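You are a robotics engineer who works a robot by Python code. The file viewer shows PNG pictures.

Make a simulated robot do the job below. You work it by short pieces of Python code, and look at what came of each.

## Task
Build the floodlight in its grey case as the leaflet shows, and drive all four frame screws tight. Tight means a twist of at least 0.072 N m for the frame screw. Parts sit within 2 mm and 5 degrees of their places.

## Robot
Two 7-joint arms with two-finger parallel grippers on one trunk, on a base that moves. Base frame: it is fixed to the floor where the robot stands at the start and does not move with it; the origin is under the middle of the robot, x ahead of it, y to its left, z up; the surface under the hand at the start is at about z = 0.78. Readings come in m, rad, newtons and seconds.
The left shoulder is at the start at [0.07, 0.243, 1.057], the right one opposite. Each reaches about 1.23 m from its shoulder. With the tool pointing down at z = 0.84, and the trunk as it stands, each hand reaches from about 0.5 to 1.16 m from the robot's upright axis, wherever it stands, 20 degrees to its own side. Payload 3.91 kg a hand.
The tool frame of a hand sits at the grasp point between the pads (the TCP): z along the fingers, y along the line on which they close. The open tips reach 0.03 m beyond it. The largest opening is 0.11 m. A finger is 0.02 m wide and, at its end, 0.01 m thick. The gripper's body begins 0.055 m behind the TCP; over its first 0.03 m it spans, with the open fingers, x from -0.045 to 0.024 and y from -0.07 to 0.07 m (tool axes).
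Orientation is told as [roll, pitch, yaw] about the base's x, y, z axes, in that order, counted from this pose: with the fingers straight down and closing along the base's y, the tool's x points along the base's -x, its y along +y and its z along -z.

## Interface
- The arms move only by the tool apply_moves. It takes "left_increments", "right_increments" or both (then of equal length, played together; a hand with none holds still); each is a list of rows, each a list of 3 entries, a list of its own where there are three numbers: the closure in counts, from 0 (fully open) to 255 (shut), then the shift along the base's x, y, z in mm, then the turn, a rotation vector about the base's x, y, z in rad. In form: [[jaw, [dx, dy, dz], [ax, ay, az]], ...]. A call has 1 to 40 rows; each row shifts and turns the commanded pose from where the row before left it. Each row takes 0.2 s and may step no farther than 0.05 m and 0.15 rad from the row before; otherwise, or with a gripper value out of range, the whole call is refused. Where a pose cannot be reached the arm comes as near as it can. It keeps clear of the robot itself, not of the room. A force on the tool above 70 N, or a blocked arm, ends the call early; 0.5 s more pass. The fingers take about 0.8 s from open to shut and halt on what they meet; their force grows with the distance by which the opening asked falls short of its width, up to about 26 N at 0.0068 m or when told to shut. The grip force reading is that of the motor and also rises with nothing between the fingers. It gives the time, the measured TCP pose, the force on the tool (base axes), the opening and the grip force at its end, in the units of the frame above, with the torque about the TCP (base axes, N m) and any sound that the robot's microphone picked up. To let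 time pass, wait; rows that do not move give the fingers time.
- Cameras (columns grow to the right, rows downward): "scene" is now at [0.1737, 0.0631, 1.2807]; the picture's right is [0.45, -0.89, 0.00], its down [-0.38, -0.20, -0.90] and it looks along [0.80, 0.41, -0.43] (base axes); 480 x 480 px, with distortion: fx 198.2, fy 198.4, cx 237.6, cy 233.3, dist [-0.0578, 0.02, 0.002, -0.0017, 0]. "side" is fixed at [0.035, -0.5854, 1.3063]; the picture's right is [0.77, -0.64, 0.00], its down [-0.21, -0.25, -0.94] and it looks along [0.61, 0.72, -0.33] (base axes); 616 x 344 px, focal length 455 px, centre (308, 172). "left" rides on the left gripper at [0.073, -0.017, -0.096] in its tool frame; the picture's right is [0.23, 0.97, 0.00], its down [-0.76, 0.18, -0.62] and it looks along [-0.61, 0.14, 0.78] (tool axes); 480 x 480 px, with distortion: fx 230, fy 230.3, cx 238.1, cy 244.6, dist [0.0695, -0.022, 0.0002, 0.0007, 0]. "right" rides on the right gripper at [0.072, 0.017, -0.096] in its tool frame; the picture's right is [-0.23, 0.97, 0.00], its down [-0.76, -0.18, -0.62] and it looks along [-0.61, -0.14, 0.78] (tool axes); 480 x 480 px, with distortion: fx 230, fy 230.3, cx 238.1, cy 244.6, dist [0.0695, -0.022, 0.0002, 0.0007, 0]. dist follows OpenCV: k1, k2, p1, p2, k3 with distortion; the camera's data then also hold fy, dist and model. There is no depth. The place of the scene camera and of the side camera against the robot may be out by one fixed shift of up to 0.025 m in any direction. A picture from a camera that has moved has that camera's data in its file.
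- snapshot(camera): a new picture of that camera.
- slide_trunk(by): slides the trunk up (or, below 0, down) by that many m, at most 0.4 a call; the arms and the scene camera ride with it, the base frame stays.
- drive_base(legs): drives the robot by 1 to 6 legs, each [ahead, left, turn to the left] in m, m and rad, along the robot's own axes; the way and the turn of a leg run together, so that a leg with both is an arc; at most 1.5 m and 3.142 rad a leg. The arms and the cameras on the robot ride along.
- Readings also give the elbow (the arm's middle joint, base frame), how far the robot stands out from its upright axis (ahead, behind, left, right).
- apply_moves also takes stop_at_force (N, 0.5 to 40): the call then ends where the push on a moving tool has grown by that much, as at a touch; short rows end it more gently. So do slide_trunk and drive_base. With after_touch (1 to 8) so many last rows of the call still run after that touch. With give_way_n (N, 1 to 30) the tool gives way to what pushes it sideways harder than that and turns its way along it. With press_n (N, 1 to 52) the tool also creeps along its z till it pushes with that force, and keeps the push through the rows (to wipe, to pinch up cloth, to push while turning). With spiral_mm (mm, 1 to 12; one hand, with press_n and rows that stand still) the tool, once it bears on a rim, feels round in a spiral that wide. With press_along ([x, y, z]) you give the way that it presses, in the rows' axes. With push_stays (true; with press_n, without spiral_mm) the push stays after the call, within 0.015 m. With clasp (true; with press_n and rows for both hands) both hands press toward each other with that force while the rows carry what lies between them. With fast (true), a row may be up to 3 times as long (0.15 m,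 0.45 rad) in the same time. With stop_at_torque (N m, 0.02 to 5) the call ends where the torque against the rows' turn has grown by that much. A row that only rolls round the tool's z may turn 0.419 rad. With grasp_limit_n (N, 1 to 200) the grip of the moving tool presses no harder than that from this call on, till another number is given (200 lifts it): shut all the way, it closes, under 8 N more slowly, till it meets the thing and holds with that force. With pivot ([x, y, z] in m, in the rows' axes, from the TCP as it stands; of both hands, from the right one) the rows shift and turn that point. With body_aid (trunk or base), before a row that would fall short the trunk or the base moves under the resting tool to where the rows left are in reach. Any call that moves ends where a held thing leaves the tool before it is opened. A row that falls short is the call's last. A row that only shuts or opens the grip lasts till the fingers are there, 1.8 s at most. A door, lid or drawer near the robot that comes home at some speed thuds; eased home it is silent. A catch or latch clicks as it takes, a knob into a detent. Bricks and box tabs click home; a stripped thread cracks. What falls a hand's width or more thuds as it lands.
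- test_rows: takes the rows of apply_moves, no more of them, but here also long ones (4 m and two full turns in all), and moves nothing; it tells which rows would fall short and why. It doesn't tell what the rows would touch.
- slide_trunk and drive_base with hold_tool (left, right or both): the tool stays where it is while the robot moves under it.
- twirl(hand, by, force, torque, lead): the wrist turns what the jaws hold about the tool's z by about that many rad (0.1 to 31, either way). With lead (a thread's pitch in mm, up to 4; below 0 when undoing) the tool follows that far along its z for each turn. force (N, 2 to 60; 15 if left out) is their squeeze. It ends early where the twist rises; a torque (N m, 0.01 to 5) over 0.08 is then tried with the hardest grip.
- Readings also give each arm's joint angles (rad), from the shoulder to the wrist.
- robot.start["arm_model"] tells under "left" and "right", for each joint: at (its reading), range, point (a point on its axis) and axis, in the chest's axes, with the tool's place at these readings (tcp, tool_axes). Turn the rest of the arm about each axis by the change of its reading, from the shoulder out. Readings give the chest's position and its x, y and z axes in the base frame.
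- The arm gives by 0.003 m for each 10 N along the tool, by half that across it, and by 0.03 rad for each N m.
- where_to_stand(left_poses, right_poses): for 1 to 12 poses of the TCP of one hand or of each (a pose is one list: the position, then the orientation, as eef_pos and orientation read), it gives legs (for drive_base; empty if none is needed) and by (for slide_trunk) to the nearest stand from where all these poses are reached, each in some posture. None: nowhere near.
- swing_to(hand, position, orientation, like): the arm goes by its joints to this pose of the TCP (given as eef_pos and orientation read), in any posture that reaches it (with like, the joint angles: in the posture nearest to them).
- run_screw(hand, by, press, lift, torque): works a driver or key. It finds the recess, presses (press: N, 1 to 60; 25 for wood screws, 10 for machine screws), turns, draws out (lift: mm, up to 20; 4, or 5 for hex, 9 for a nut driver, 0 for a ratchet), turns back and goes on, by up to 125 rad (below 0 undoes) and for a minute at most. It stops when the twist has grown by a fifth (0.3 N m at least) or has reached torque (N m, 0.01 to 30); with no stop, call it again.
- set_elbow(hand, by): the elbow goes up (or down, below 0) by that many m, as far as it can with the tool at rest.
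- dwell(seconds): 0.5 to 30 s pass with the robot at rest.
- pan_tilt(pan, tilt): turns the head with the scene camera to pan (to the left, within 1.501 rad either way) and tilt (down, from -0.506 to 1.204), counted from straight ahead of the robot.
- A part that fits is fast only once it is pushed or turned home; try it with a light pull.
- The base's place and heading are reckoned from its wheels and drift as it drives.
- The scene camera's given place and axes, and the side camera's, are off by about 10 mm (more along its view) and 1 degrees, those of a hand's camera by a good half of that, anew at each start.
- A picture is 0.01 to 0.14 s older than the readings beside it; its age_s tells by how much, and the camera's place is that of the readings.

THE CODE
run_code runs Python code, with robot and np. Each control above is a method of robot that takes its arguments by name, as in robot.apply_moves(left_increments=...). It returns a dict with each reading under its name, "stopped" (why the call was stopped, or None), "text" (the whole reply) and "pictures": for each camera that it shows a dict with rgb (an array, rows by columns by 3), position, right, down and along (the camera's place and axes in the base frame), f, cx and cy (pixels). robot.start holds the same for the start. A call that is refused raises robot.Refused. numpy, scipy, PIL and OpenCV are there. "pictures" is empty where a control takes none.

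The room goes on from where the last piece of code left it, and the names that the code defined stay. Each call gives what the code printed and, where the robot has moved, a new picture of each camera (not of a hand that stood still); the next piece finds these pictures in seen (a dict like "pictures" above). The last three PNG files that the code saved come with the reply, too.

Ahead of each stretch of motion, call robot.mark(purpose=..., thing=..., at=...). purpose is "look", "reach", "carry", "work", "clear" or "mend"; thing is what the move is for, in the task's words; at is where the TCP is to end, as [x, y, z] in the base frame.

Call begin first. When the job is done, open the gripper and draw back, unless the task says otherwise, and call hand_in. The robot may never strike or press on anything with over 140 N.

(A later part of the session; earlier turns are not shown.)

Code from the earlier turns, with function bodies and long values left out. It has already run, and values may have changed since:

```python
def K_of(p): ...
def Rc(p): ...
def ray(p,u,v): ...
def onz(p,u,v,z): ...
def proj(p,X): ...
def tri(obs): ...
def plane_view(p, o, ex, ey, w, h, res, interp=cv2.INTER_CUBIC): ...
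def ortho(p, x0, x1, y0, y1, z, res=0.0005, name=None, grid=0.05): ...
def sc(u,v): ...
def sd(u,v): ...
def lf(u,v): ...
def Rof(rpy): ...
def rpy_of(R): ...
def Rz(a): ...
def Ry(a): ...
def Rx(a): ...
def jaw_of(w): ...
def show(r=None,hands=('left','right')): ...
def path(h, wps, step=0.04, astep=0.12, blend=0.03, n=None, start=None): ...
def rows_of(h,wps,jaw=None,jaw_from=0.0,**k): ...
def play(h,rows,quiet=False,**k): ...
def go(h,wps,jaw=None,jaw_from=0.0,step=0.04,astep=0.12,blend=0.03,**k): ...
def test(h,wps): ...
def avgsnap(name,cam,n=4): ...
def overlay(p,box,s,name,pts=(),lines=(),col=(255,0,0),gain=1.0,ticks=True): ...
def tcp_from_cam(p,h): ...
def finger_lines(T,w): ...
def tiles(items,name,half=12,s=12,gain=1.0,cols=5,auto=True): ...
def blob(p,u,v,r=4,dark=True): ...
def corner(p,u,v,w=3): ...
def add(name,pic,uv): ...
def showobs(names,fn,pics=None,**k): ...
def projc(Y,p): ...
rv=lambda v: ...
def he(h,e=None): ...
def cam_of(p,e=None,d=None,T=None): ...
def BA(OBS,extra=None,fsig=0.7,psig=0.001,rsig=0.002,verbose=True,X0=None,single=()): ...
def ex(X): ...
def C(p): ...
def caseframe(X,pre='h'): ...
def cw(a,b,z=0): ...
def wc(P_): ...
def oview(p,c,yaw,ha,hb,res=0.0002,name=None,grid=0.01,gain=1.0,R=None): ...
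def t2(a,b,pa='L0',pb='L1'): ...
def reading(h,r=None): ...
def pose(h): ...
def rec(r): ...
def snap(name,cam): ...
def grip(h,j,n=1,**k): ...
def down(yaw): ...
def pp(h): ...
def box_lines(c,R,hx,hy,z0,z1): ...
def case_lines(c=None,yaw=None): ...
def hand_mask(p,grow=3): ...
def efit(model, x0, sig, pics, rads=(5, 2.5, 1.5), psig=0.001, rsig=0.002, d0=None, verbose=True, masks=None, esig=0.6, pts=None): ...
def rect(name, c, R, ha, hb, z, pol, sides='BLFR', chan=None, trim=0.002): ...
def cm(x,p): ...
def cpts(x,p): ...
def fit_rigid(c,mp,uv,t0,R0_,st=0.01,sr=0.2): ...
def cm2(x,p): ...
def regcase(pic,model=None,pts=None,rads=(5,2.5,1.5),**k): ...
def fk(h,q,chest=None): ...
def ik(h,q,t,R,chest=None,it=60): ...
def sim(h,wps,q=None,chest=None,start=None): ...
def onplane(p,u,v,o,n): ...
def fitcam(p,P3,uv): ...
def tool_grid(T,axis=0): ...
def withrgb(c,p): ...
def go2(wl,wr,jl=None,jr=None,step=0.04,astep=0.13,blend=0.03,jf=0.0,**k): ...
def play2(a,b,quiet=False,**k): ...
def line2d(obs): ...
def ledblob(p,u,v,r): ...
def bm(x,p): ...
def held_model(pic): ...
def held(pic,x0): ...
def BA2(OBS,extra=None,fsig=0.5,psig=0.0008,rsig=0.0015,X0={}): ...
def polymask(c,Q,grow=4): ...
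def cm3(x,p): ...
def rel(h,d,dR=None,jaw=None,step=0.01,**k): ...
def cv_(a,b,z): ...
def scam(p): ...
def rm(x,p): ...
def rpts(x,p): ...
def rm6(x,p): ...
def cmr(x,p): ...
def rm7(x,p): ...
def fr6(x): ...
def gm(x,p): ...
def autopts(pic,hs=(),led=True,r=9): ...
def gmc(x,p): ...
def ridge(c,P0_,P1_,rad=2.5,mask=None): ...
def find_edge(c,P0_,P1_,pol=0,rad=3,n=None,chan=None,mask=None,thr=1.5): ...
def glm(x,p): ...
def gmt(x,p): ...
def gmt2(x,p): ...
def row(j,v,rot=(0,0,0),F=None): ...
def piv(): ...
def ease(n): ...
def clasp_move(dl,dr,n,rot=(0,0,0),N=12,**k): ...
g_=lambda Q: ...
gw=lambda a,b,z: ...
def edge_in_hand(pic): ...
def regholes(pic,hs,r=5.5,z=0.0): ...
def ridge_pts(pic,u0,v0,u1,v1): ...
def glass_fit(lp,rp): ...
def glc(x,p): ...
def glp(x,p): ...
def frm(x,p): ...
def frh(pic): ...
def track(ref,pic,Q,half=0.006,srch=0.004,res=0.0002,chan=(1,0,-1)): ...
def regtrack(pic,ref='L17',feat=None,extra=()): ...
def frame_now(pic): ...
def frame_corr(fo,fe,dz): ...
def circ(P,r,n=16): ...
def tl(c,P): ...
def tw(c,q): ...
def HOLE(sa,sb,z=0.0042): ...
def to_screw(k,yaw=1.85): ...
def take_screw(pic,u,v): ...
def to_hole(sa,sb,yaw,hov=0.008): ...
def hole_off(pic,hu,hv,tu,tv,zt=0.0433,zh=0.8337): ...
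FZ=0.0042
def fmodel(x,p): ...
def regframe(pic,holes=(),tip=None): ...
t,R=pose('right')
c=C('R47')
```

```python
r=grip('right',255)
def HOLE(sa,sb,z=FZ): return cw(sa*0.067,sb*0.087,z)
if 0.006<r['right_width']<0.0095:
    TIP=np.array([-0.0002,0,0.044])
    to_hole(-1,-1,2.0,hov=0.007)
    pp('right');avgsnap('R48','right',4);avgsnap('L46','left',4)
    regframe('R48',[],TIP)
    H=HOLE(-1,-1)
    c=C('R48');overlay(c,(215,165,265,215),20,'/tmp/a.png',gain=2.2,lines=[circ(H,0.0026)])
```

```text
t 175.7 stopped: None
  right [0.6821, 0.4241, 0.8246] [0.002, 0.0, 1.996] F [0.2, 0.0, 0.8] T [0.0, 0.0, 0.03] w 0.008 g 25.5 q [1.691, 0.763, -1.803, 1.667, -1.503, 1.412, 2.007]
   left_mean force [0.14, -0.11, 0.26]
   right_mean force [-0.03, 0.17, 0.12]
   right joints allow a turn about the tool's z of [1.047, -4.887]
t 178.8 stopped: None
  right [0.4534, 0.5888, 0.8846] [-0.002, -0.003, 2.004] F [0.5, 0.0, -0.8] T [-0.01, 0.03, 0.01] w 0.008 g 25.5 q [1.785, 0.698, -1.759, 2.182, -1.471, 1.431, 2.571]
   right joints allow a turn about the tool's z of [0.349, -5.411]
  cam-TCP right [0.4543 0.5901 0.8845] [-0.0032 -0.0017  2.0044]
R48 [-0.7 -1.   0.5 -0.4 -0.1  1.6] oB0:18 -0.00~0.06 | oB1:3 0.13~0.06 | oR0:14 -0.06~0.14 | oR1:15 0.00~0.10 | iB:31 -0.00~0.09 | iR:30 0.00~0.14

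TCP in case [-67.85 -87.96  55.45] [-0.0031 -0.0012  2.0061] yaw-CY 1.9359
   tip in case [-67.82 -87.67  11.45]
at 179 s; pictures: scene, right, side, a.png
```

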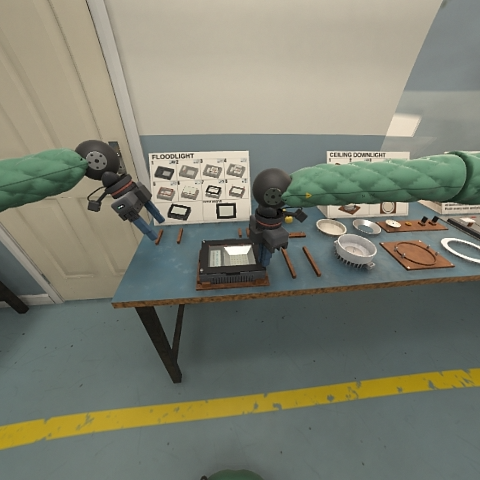

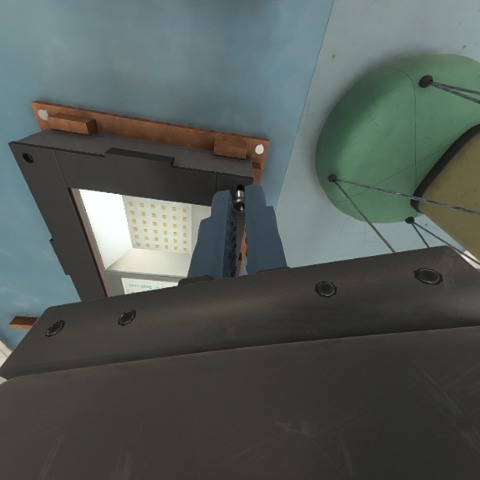

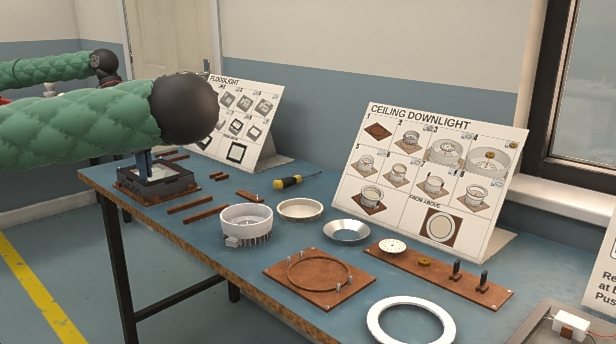

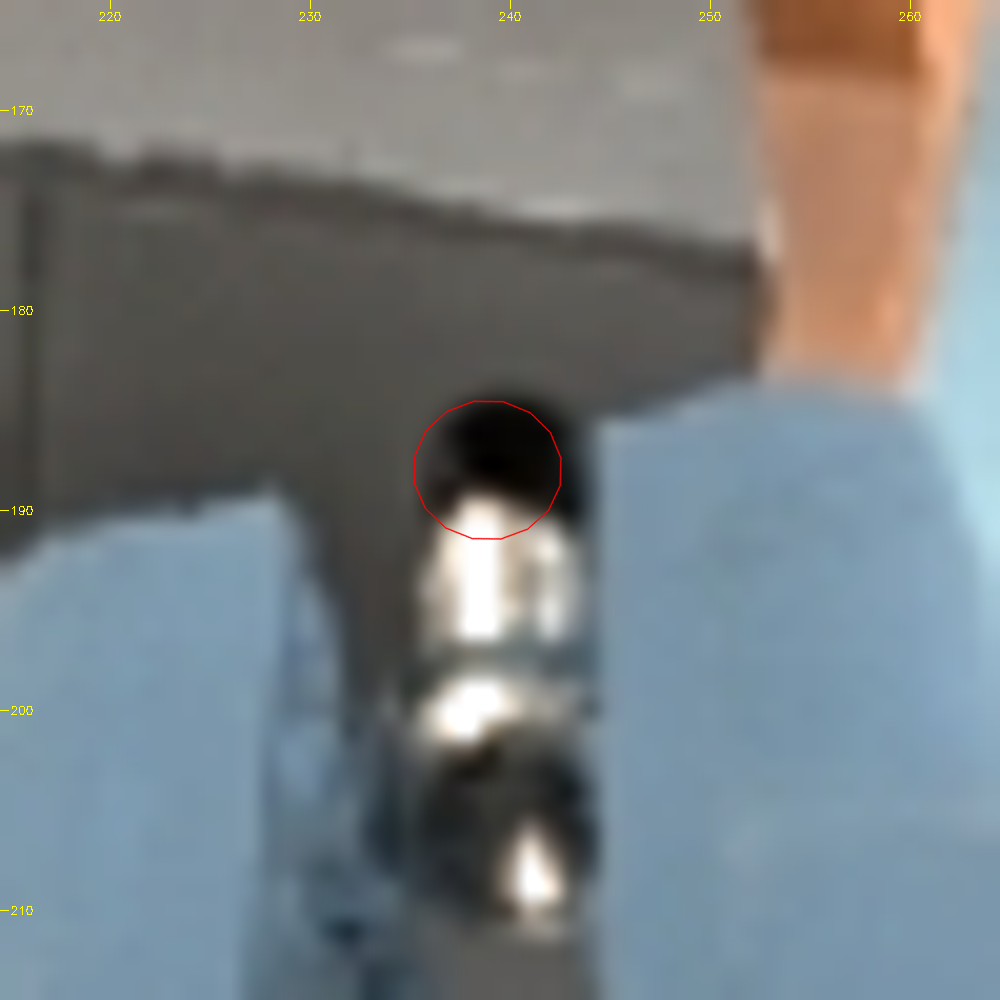

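```python
regframe('R48',[(1,-1)],TIP)
d=hole_off('R48',239.7,187.5,239.4,189.5,zt=0.044)
play('right',[[255,[float(d[0]),float(d[1]),-3.5],[0,0,0]],[255,[0,0,float(d[2]+3.5+1.8)],[0,0,0]]])
pp('right');avgsnap('R49','right',4);regframe('R49',[(1,-1)],TIP)
c=C('R49');overlay(c,(220,170,260,215),22,'/tmp/a.png',gain=2.5)
```

```text
R48 [-0.7 -1.   0.3  0.7 -0.5  1.4] oB0:18 -0.12~0.07 | oB1:3 0.25~0.06 | oR0:14 -0.12~0.12 | oR1:15 -0.12~0.10 | iB:31 -0.12~0.13 | iR:30 0.00~0.14 | h1-1 [ 0.4 -0. ]

TCP in case [-67.9  -87.92  55.27] [-0.0039 -0.0021  2.0059] yaw-CY 1.9357
   tip in case [-67.84 -87.58  11.27]
hole [0.4539 0.5896 0.8337] tip [0.454  0.5897 0.8408] tip in tool [-0.2759 -0.5406 44.    ] offset [-0.1478 -0.1463 -7.0913]
t 179.4 stopped: None
  right [0.4539, 0.5896, 0.8793] [-0.002, -0.003, 2.004] F [0.4, -0.9, -0.5] T [0.0, 0.0, 0.02] w 0.008 g 26.3 q [1.778, 0.698, -1.763, 2.182, -1.482, 1.428, 2.573]
   right joints allow a turn about the tool's z of [0.349, -5.411]
  cam-TCP right [0.4545 0.5907 0.8786] [-0.0013 -0.0024  2.0038]
R49 [-0.9 -1.5  0.4  0.2 -0.6  1.6] oB0:18 0.00~0.09 | oB1:1 0.26~0.00 | oR0:10 -0.13~0.11 | oR1:15 -0.00~0.10 | iB:29 0.00~0.11 | iR:30 -0.00~0.16 | h1-1 [ 0.2 -0. ]

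TCP in case [-67.83 -87.86  49.45] [-0.0019 -0.0023  2.0054] yaw-CY 1.9352
   tip in case [-67.86 -87.55   5.45]
at 179 s; pictures: scene, right, side, a.png
```

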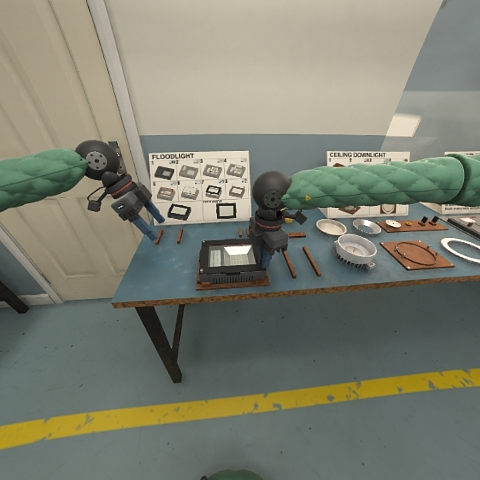

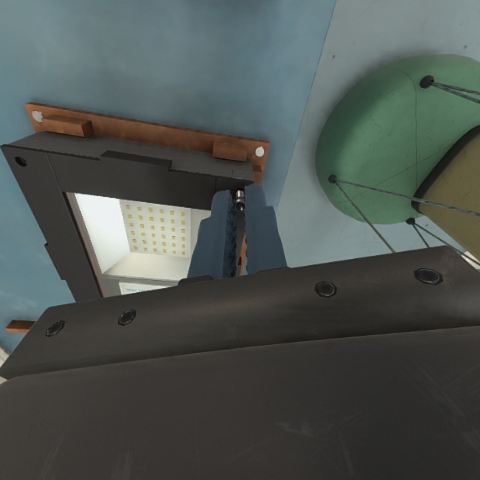

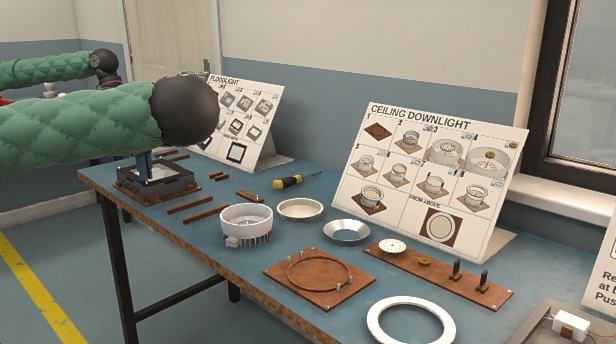

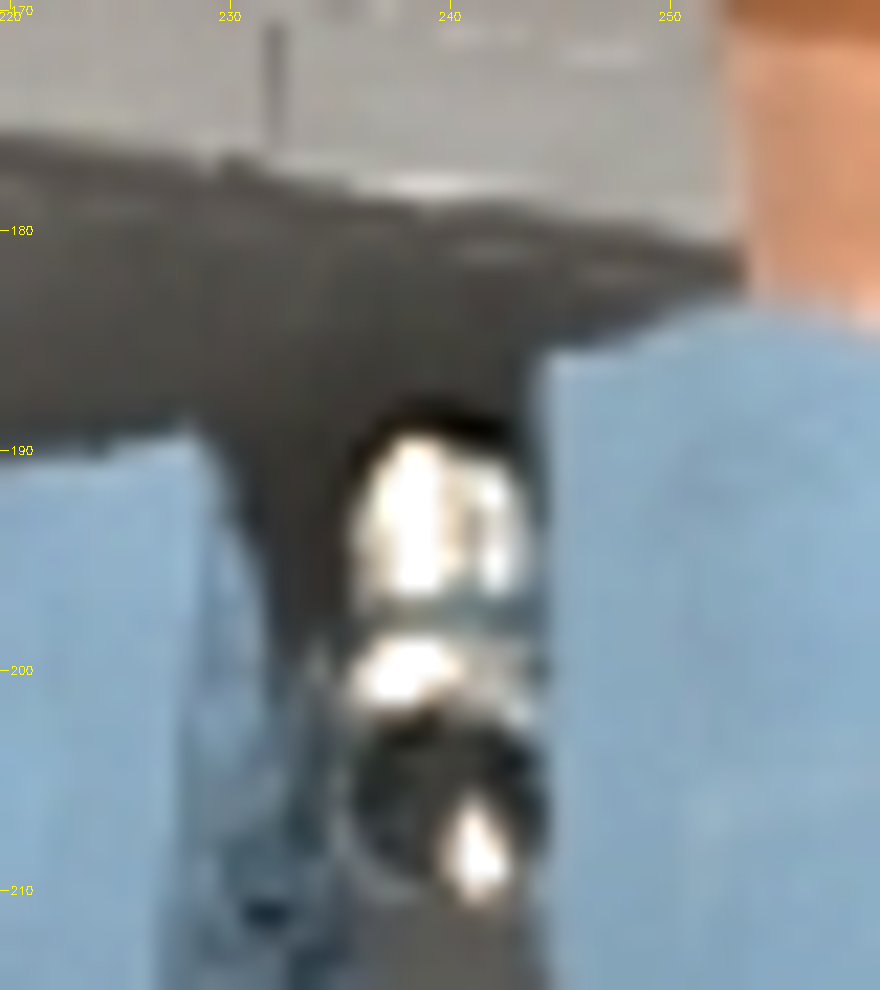

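```python
r=play('right',[[255,[0,0,-1.8],[0,0,0]]]*6,stop_at_force=4)
avgsnap('R50','right',3);regframe('R50',[],TIP)
if wc(tw(C('R50'),TIP))[2]<-0.0015:
    t,R=pose('right')
    robot.mark(purpose='clear',thing='frame screw',at=(t+[0,0,0.03]).tolist())
    grip('right',209)
    avgsnap('R51','right',4);regframe('R51')
    c=C('R51');overlay(c,(220,180,260,220),22,'/tmp/a.png',gain=2.5,lines=[circ(cw(-0.067,-0.087,0.0102),0.004)])
```

```text
t 181.0 stopped: None
  right [0.4538, 0.5901, 0.869] [-0.002, -0.003, 2.004] F [0.0, -0.1, -0.3] T [-0.01, -0.02, 0.01] w 0.008 g 25.8 q [1.766, 0.696, -1.772, 2.183, -1.499, 1.419, 2.576]
   right joints allow a turn about the tool's z of [0.349, -5.411]
R50 [-1.2 -0.8 -0.1 -0.5 -0.2  1.1] oB0:13 0.02~0.08 | oR0:9 -0.12~0.21 | oR1:13 -0.00~0.07 | iB:26 0.01~0.10 | iR:28 -0.00~0.16

TCP in case [-67.82 -87.35  38.7 ] [-0.0031 -0.002   2.0047] yaw-CY 1.9345
   tip in case [-67.79 -87.03  -5.3 ]
t 181.9 stopped: None
  right [0.4545, 0.5892, 0.8707] [-0.002, -0.002, 2.004] F [-1.2, 0.1, -0.4] T [0.0, 0.01, 0.01] w 0.0198 g 0.1 q [1.766, 0.696, -1.77, 2.182, -1.497, 1.421, 2.576]
   left_mean force [0.05, -0.32, 0.16]
   right_mean force [-0.02, 0.02, 0.12]
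   right joints allow a turn about the tool's z of [0.349, -5.411]
R51 [-0.6 -0.1 -1.9 -0.9 -0.2  2. ] oB0:13 0.00~0.08 | oF1:16 -0.01~0.12 | oR0:9 -0.00~0.18 | oR1:13 -0.13~0.16 | iB:26 0.00~0.11 | iR:28 0.12~0.16

TCP in case [-67.5  -86.55  38.88] [-0.0015 -0.0012  2.004 ] yaw-CY 1.9338
at 182 s; pictures: scene, right, side, a.png
```

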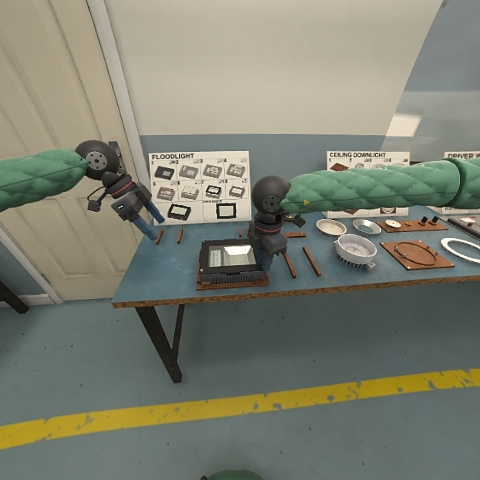

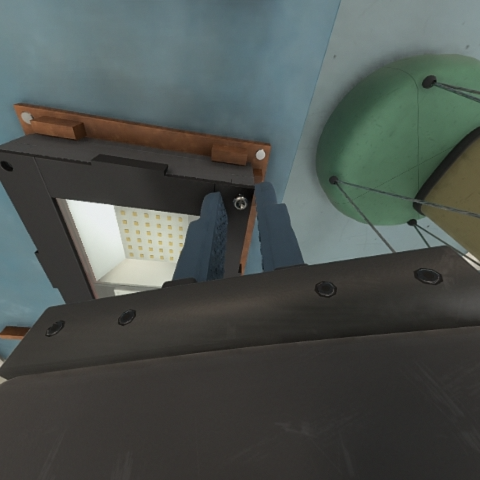

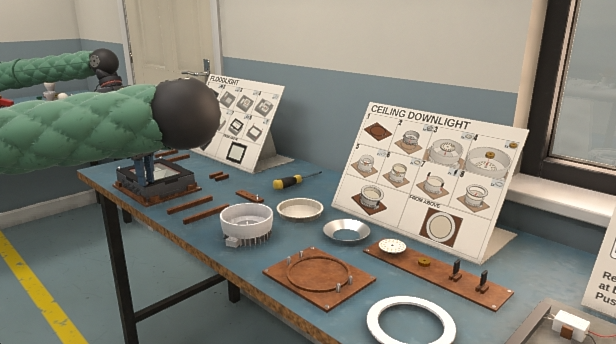

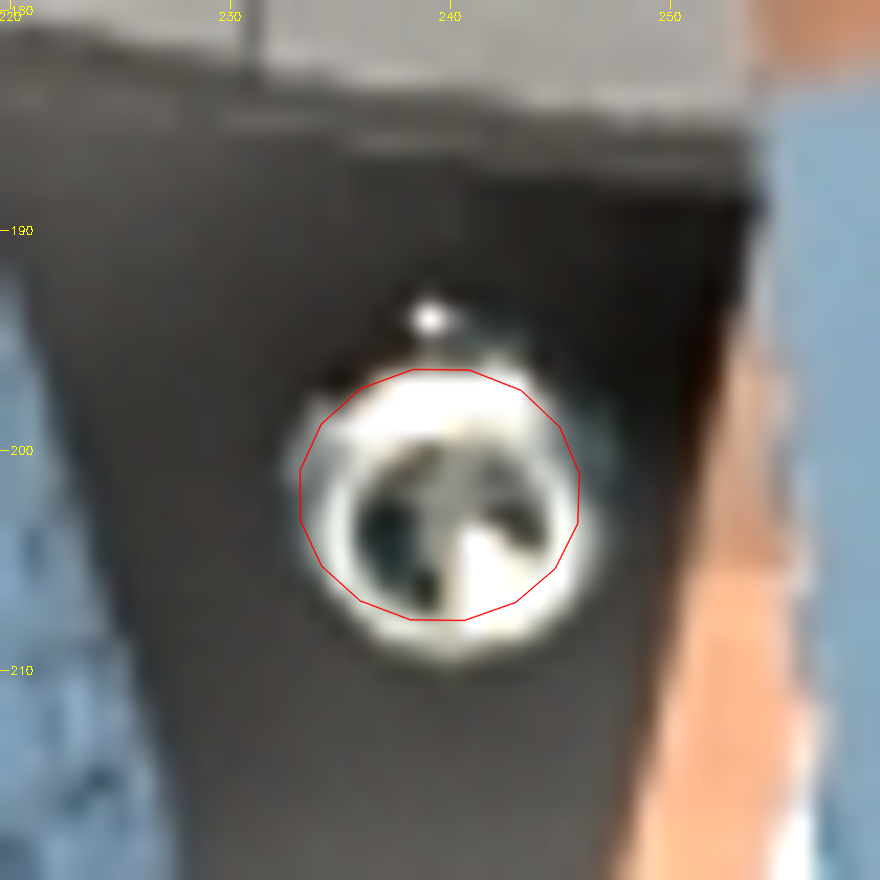

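```python
to_screw('s1',2.0)
pp('right');avgsnap('R52','right',4)
c=C('R52')
overlay(c,(205,160,275,230),14,'/tmp/a.png',gain=1.4,lines=[[tw(c,(0.004*np.cos(a),0.004*np.sin(a),0.026)) for a in np.linspace(0,6.283,17)]])
```

```text
t 185.2 stopped: None
  right [0.6866, 0.4009, 0.8231] [0.004, -0.008, 1.996] F [-0.2, -1.0, 0.0] T [0.01, 0.0, 0.0] w 0.0198 g 0.0 q [1.688, 0.789, -1.803, 1.653, -1.499, 1.41, 1.965]
   right joints allow a turn about the tool's z of [1.047, -4.887]
  cam-TCP right [0.6868 0.4017 0.8231] [ 0.0046 -0.0057  1.9962]
at 185 s; pictures: scene, right, side, a.png
```

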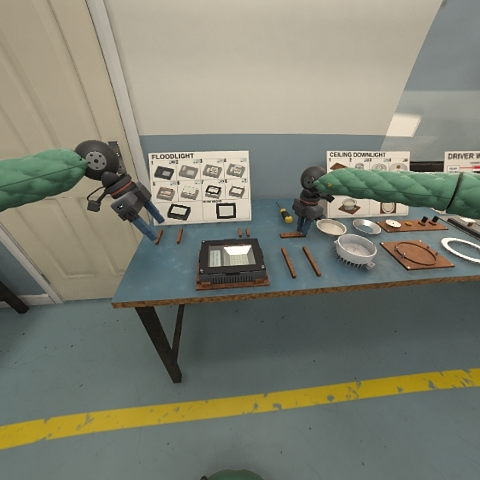

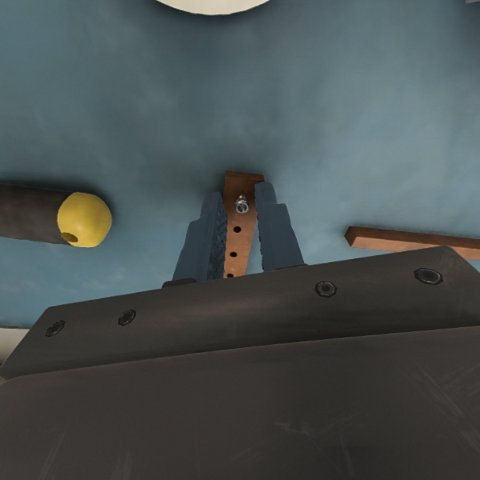

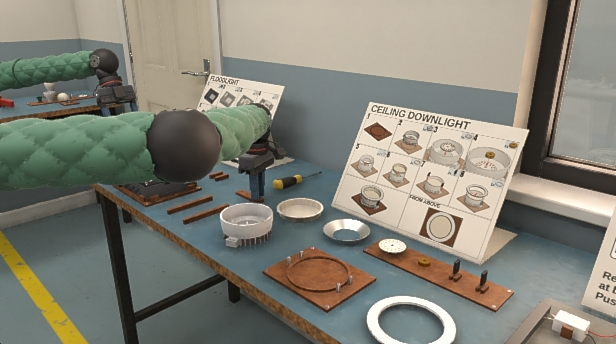

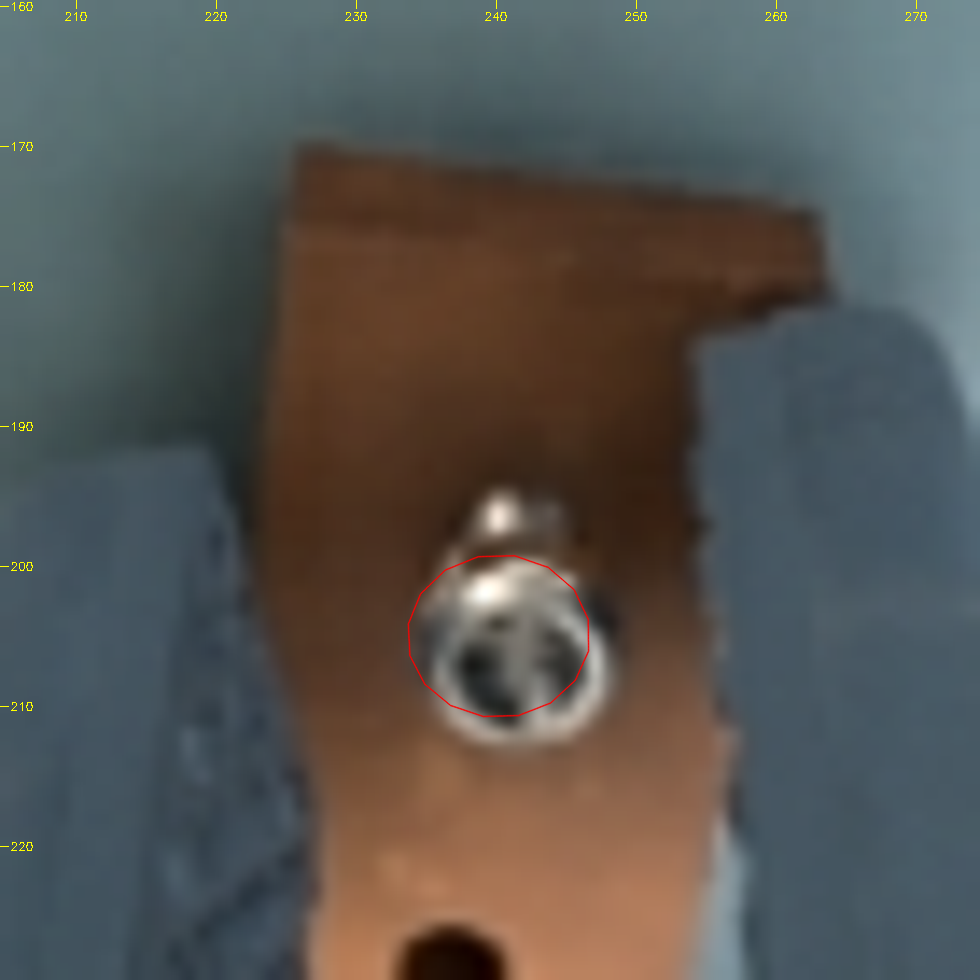

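```python
r=play('right',[[209,[-0.8,0,0],[0,0,0]],[255,[0,0,0],[0,0,0]]])
if 0.006<r['right_width']<0.0095:
    TIP=np.array([-0.0005,0,0.0433])
    to_hole(1,-1,2.0,hov=0.005)
    pp('right');avgsnap('R53','right',4);avgsnap('L47','left',4)
    regframe('R53',[],TIP)
    H=HOLE(1,-1)
    c=C('R53');overlay(c,(215,165,265,215),20,'/tmp/a.png',gain=2.2,lines=[circ(H,0.0026)])
```

```text
t 186.0 stopped: None
  right [0.6856, 0.4011, 0.823] [0.001, -0.005, 1.999] F [-0.6, 0.3, -1.1] T [0.01, 0.0, 0.0] w 0.0077 g 26.2 q [1.689, 0.791, -1.803, 1.658, -1.503, 1.41, 1.969]
   right joints allow a turn about the tool's z of [1.047, -4.887]
t 188.6 stopped: None
  right [0.5879, 0.5982, 0.882] [0.003, -0.004, 1.995] F [0.6, -0.6, -0.4] T [0.0, -0.01, 0.01] w 0.0077 g 26.1 q [1.759, 0.604, -1.761, 1.868, -1.45, 1.442, 2.36]
   right joints allow a turn about the tool's z of [0.698, -5.236]
  cam-TCP right [0.5881 0.5981 0.8817] [ 0.0024 -0.0052  1.9957]
R53 [ 1.7 -0.6  0.5  0.1 -1.3  2.7] oF1:8 0.02~0.45 | oR0:15 -0.12~0.07 | oR1:11 0.13~0.08 | iF:4 0.14~0.05 | iR:26 0.01~0.16

TCP in case [ 68.56 -89.1   52.76] [ 0.0012 -0.0047  1.9984] yaw-CY 1.9282
   tip in case [ 68.27 -88.46   9.46]
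at 189 s; pictures: scene, right, side, a.png
```

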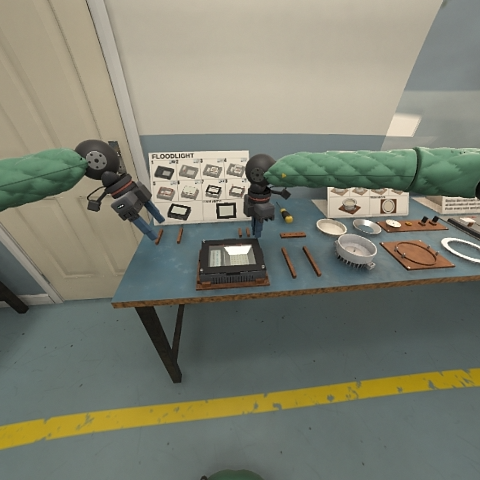

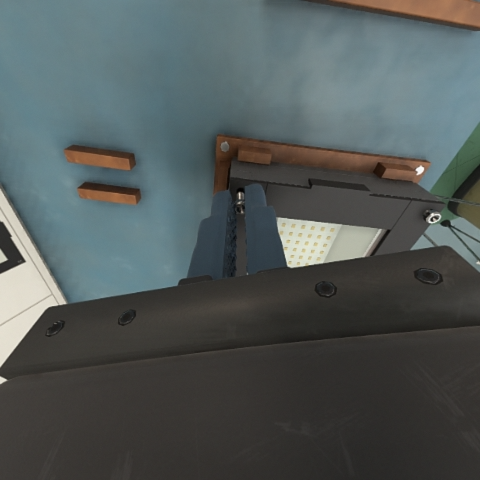

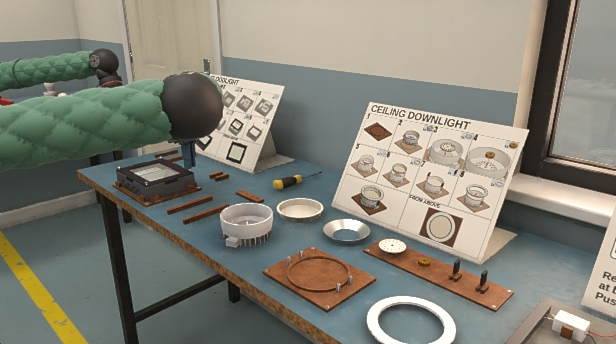

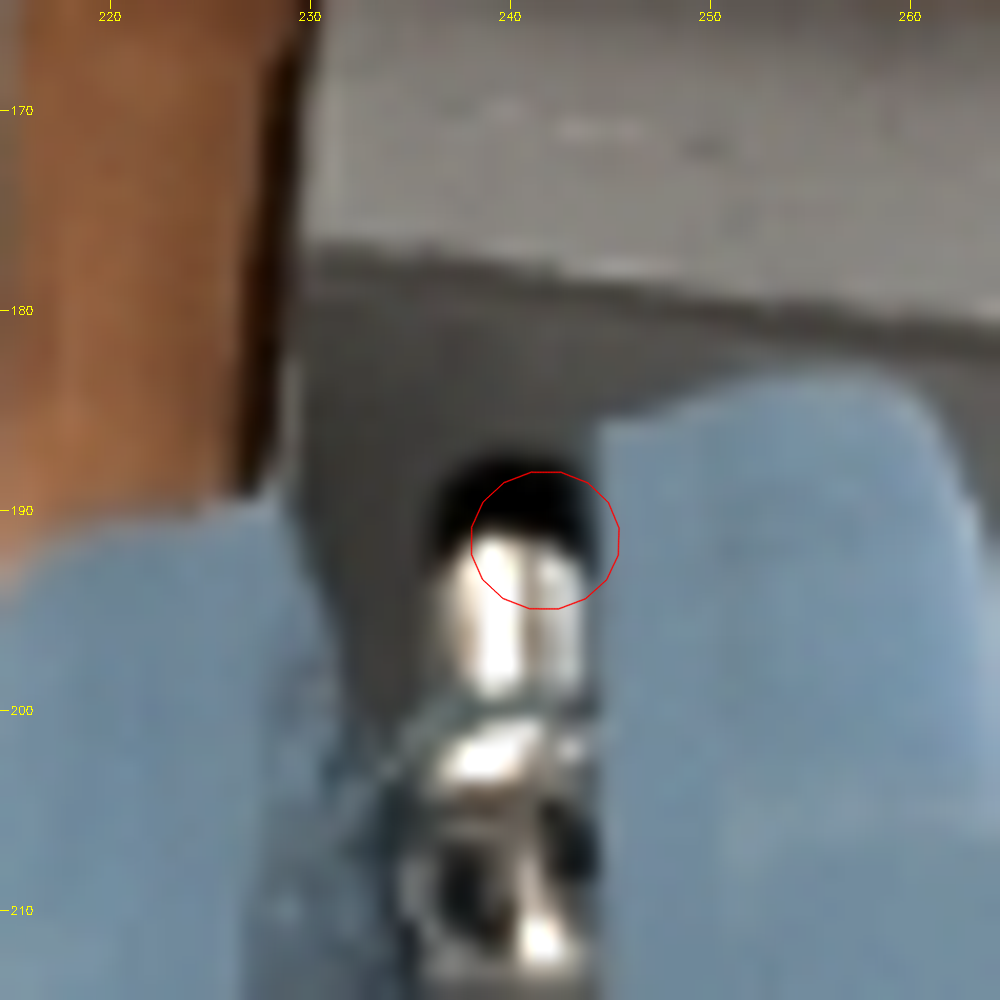

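```python
for zt in (0.042,0.0433): d=hole_off('R53',240.0,190.7,240.0,191.3,zt=zt)
cl=C('L47');uv=proj(cl,H)[0];print(uv);u,v=int(uv[0]),int(uv[1])
overlay(cl,(u-20,v-12,u+20,v+28),24,'/tmp/b.png',gain=1.5,pts=[H,tw(C('R53'),TIP)])
overlay(C('R53'),(410,195,455,240),22,'/tmp/c.png',gain=1.5,lines=[circ(cw(-0.067,-0.087,0.0102),0.004),circ(cw(-0.067,-0.087,FZ),0.0026)])
```

```text
hole [0.5894 0.5991 0.8337] tip [0.5895 0.5984 0.8403] tip in tool [-0.675  -0.2177 42.    ] offset [-0.1742  0.7442 -6.5853]
hole [0.5894 0.5991 0.8337] tip [0.5894 0.599  0.839 ] tip in tool [-1.307  -0.3596 43.3   ] offset [-0.0373  0.1053 -5.2881]
[236.256  256.1213]
at 189 s; pictures: b.png, c.png
```

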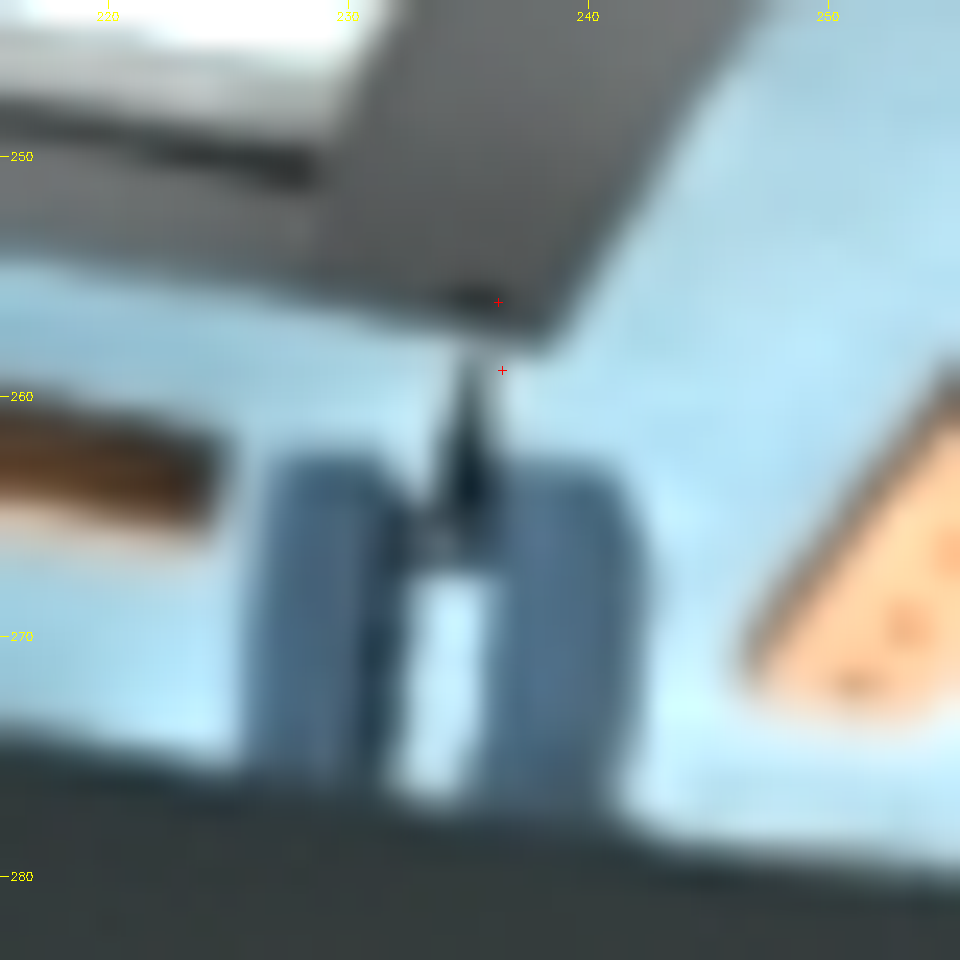

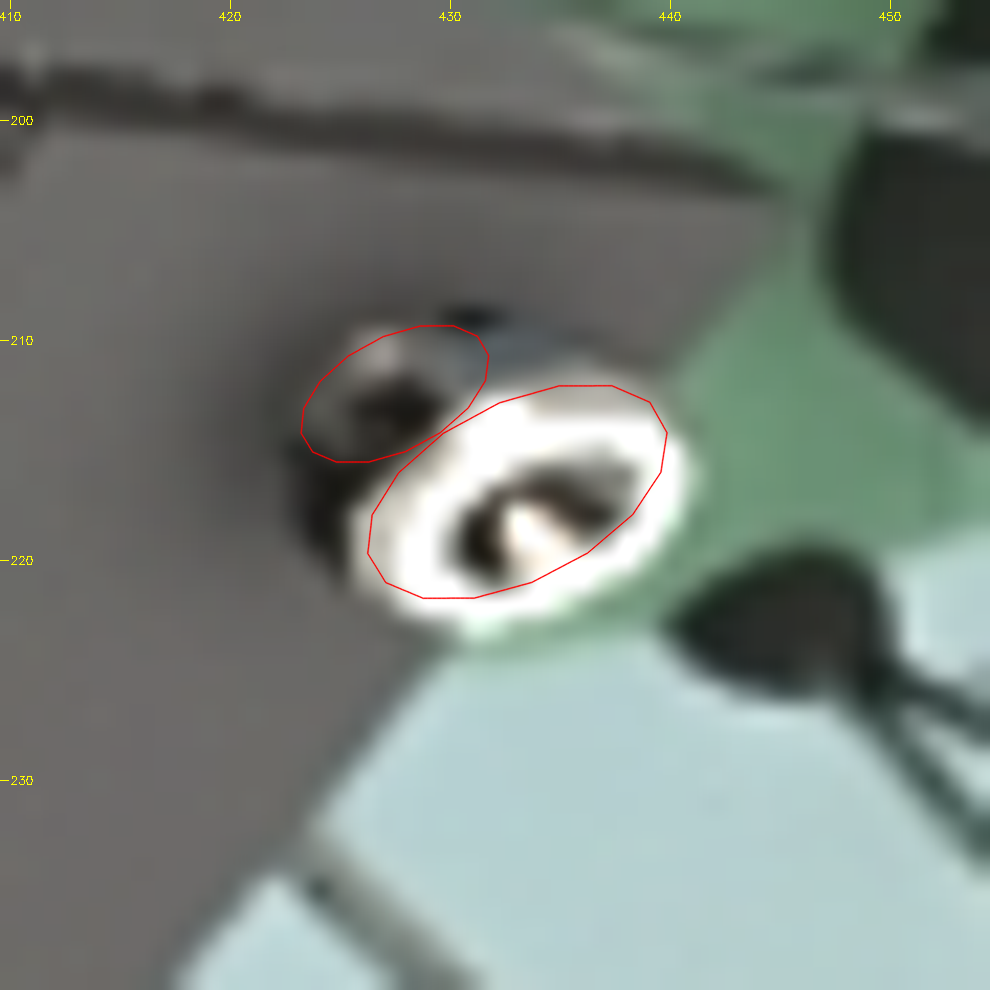

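```python
play('right',[[255,[0,0,-2.0],[0,0,0]],[255,[0,0,-1.6],[0,0,0]]])
pp('right');avgsnap('R54','right',4);regframe('R54',[],TIP)
c=C('R54');overlay(c,(220,170,260,215),22,'/tmp/a.png',gain=2.5)
```

```text
t 189.3 stopped: None
  right [0.5899, 0.6, 0.8803] [0.001, -0.005, 1.996] F [0.1, 0.2, 0.4] T [-0.01, 0.01, -0.01] w 0.0077 g 25.9 q [1.756, 0.602, -1.761, 1.864, -1.452, 1.44, 2.358]
   right joints allow a turn about the tool's z of [0.698, -5.236]
  cam-TCP right [0.5899 0.5995 0.8793] [ 0.0023 -0.0031  1.9967]
R54 [ 1.1 -1.2  1.3  0.1 -0.9  2. ] oF1:7 -0.01~0.48 | oR0:15 -0.12~0.08 | oR1:10 0.12~0.08 | iF:4 0.11~0.05 | iR:27 0.11~0.15

TCP in case [ 69.83 -88.37  51.05] [ 0.0015 -0.0028  1.9988] yaw-CY 1.9286
   tip in case [ 69.55 -87.81   7.75]
at 189 s; pictures: scene, side, a.png
```

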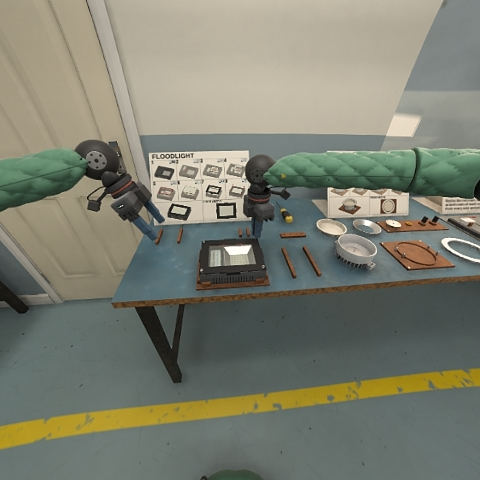

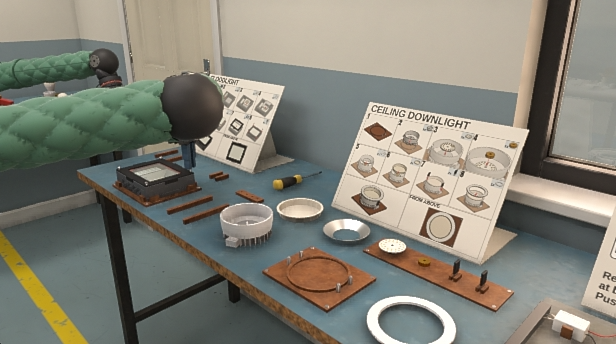

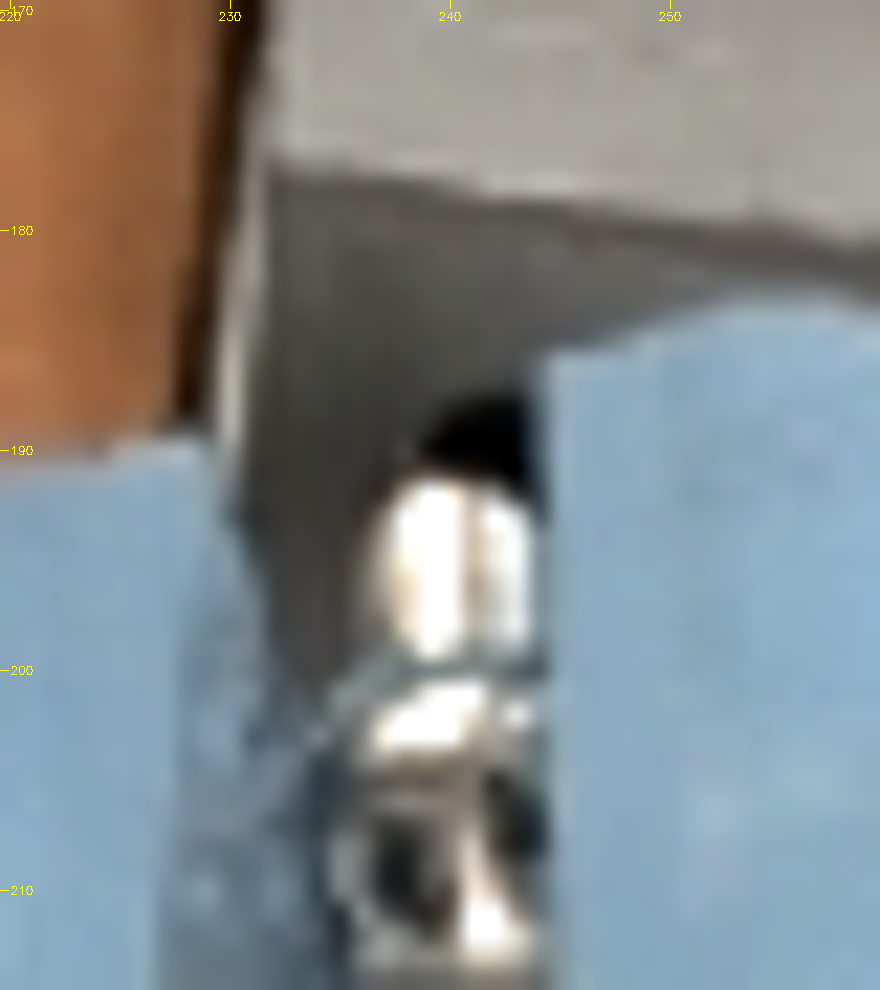

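```python
d=hole_off('R54',242.1,191.0,240.0,191.3,zt=0.043)
play('right',[[255,[float(d[0])*0.9,float(d[1])*0.9,-1.6],[0,0,0]]])
pp('right');avgsnap('R55','right',4);regframe('R55',[],TIP)
c=C('R55');overlay(c,(220,170,260,215),22,'/tmp/a.png',gain=2.5)
```

```text
hole [0.5893 0.5989 0.8337] tip [0.5907 0.5996 0.8376] tip in tool [-1.1612 -0.3268 43.    ] offset [-1.3448 -0.6408 -3.8731]
t 190.0 stopped: None
  right [0.5879, 0.5977, 0.8783] [0.001, -0.005, 1.996] F [0.3, 0.4, -0.3] T [-0.01, 0.0, 0.03] w 0.0077 g 25.8 q [1.754, 0.604, -1.763, 1.869, -1.456, 1.438, 2.36]
   right joints allow a turn about the tool's z of [0.698, -5.236]
  cam-TCP right [0.588  0.5985 0.8778] [ 0.001  -0.0046  1.9961]
R55 [ 1.4 -1.2  1.1  0.1 -1.1  2.4] oF1:7 -0.02~0.40 | oR0:15 -0.13~0.11 | oR1:9 0.12~0.07 | iF:3 0.11~0.00 | iR:26 0.00~0.13

TCP in case [ 68.26 -89.23  49.37] [-0.     -0.0043  1.9985] yaw-CY 1.9283
   tip in case [ 68.03 -88.59   6.07]
at 190 s; pictures: scene, side, a.png
```

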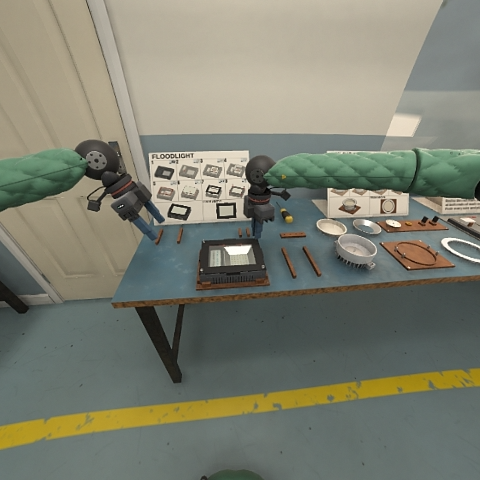

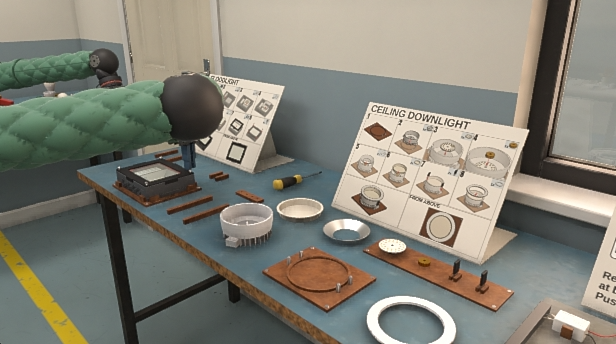

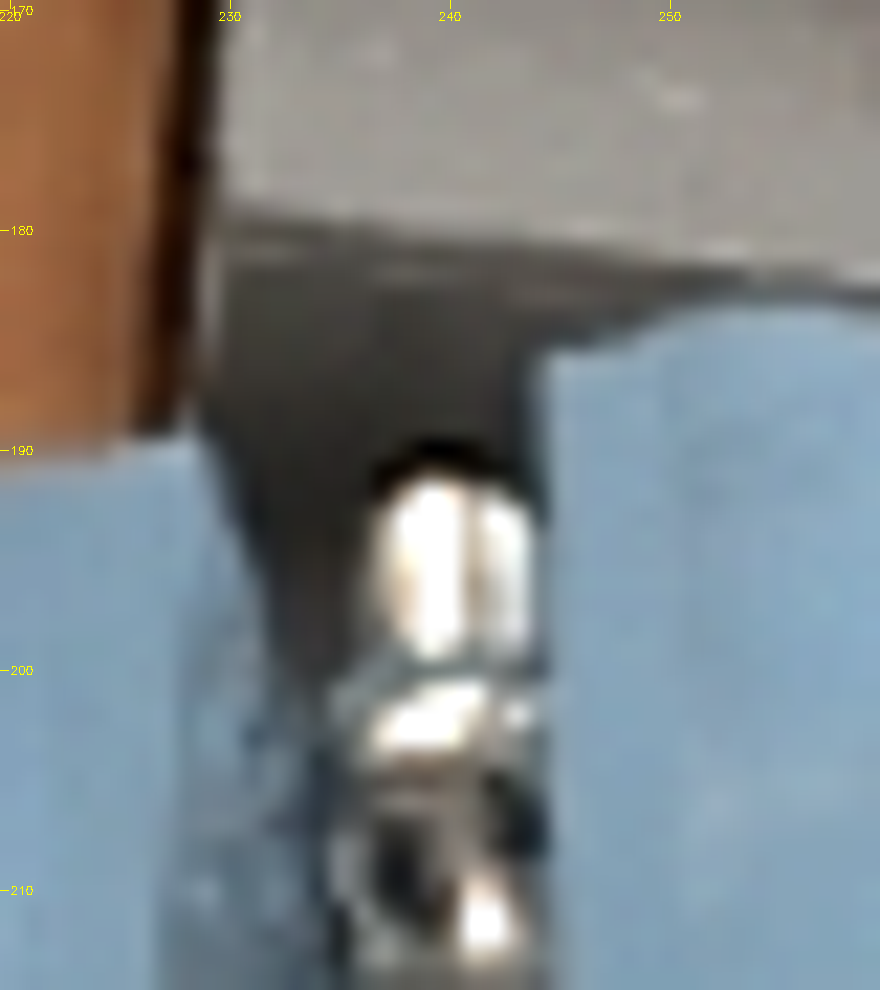

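```python
r=play('right',[[255,[0,0,-1.85],[0,0,0]]]*6,stop_at_force=4)
avgsnap('R56','right',3);regframe('R56',[],TIP)
if wc(tw(C('R56'),TIP))[2]<-0.0015:
    t,R=pose('right')
    robot.mark(purpose='clear',thing='frame screw',at=(t+[0,0,0.03]).tolist())
    grip('right',209)
    avgsnap('R57','right',4);regframe('R57')
    c=C('R57');overlay(c,(220,180,260,220),22,'/tmp/a.png',gain=2.5,lines=[circ(cw(0.067,-0.087,0.0102),0.004)])
else:
    overlay(C('R56'),(220,170,260,215),22,'/tmp/a.png',gain=2.5)
```

```text
t 191.5 stopped: None
  right [0.5877, 0.5977, 0.8668] [0.001, -0.005, 1.996] F [-1.2, -0.3, 0.1] T [0.02, -0.01, 0.0] w 0.0077 g 26.3 q [1.744, 0.602, -1.768, 1.869, -1.468, 1.429, 2.363]
   right joints allow a turn about the tool's z of [0.698, -5.236]
R56 [ 0.9 -0.5  0.9  0.2 -1.1  2.3] oF1:4 0.04~0.36 | oR0:15 -0.24~0.11 | oR1:9 0.13~0.09 | iR:26 0.00~0.12

TCP in case [ 67.96 -88.86  38.71] [-0.0007 -0.0031  1.9979] yaw-CY 1.9277
   tip in case [ 67.77 -88.26  -4.59]
t 192.0 stopped: None
  right [0.5877, 0.5975, 0.8663] [0.003, -0.002, 2.005] F [0.7, -0.9, 0.1] T [0.01, -0.03, 0.01] w 0.0201 g 0.0 q [1.742, 0.602, -1.768, 1.868, -1.468, 1.431, 2.353]
   left_mean force [0.08, -0.16, -0.14]
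   right_mean force [0.3, -0.03, -0.01]
   right joints allow a turn about the tool's z of [0.698, -5.236]
R57 [ 0.6 -1.4  1.5 -0.3 -0.4  1.8] oF1:3 -0.28~0.42 | oR0:15 -0.12~0.12 | oR1:6 0.38~0.06 | iB:7 -0.14~0.09 | iR:22 -0.01~0.15

TCP in case [ 67.24 -89.83  39.42] [ 0.0022 -0.002   2.0057] yaw-CY 1.9354
at 192 s; pictures: scene, right, side, a.png
```

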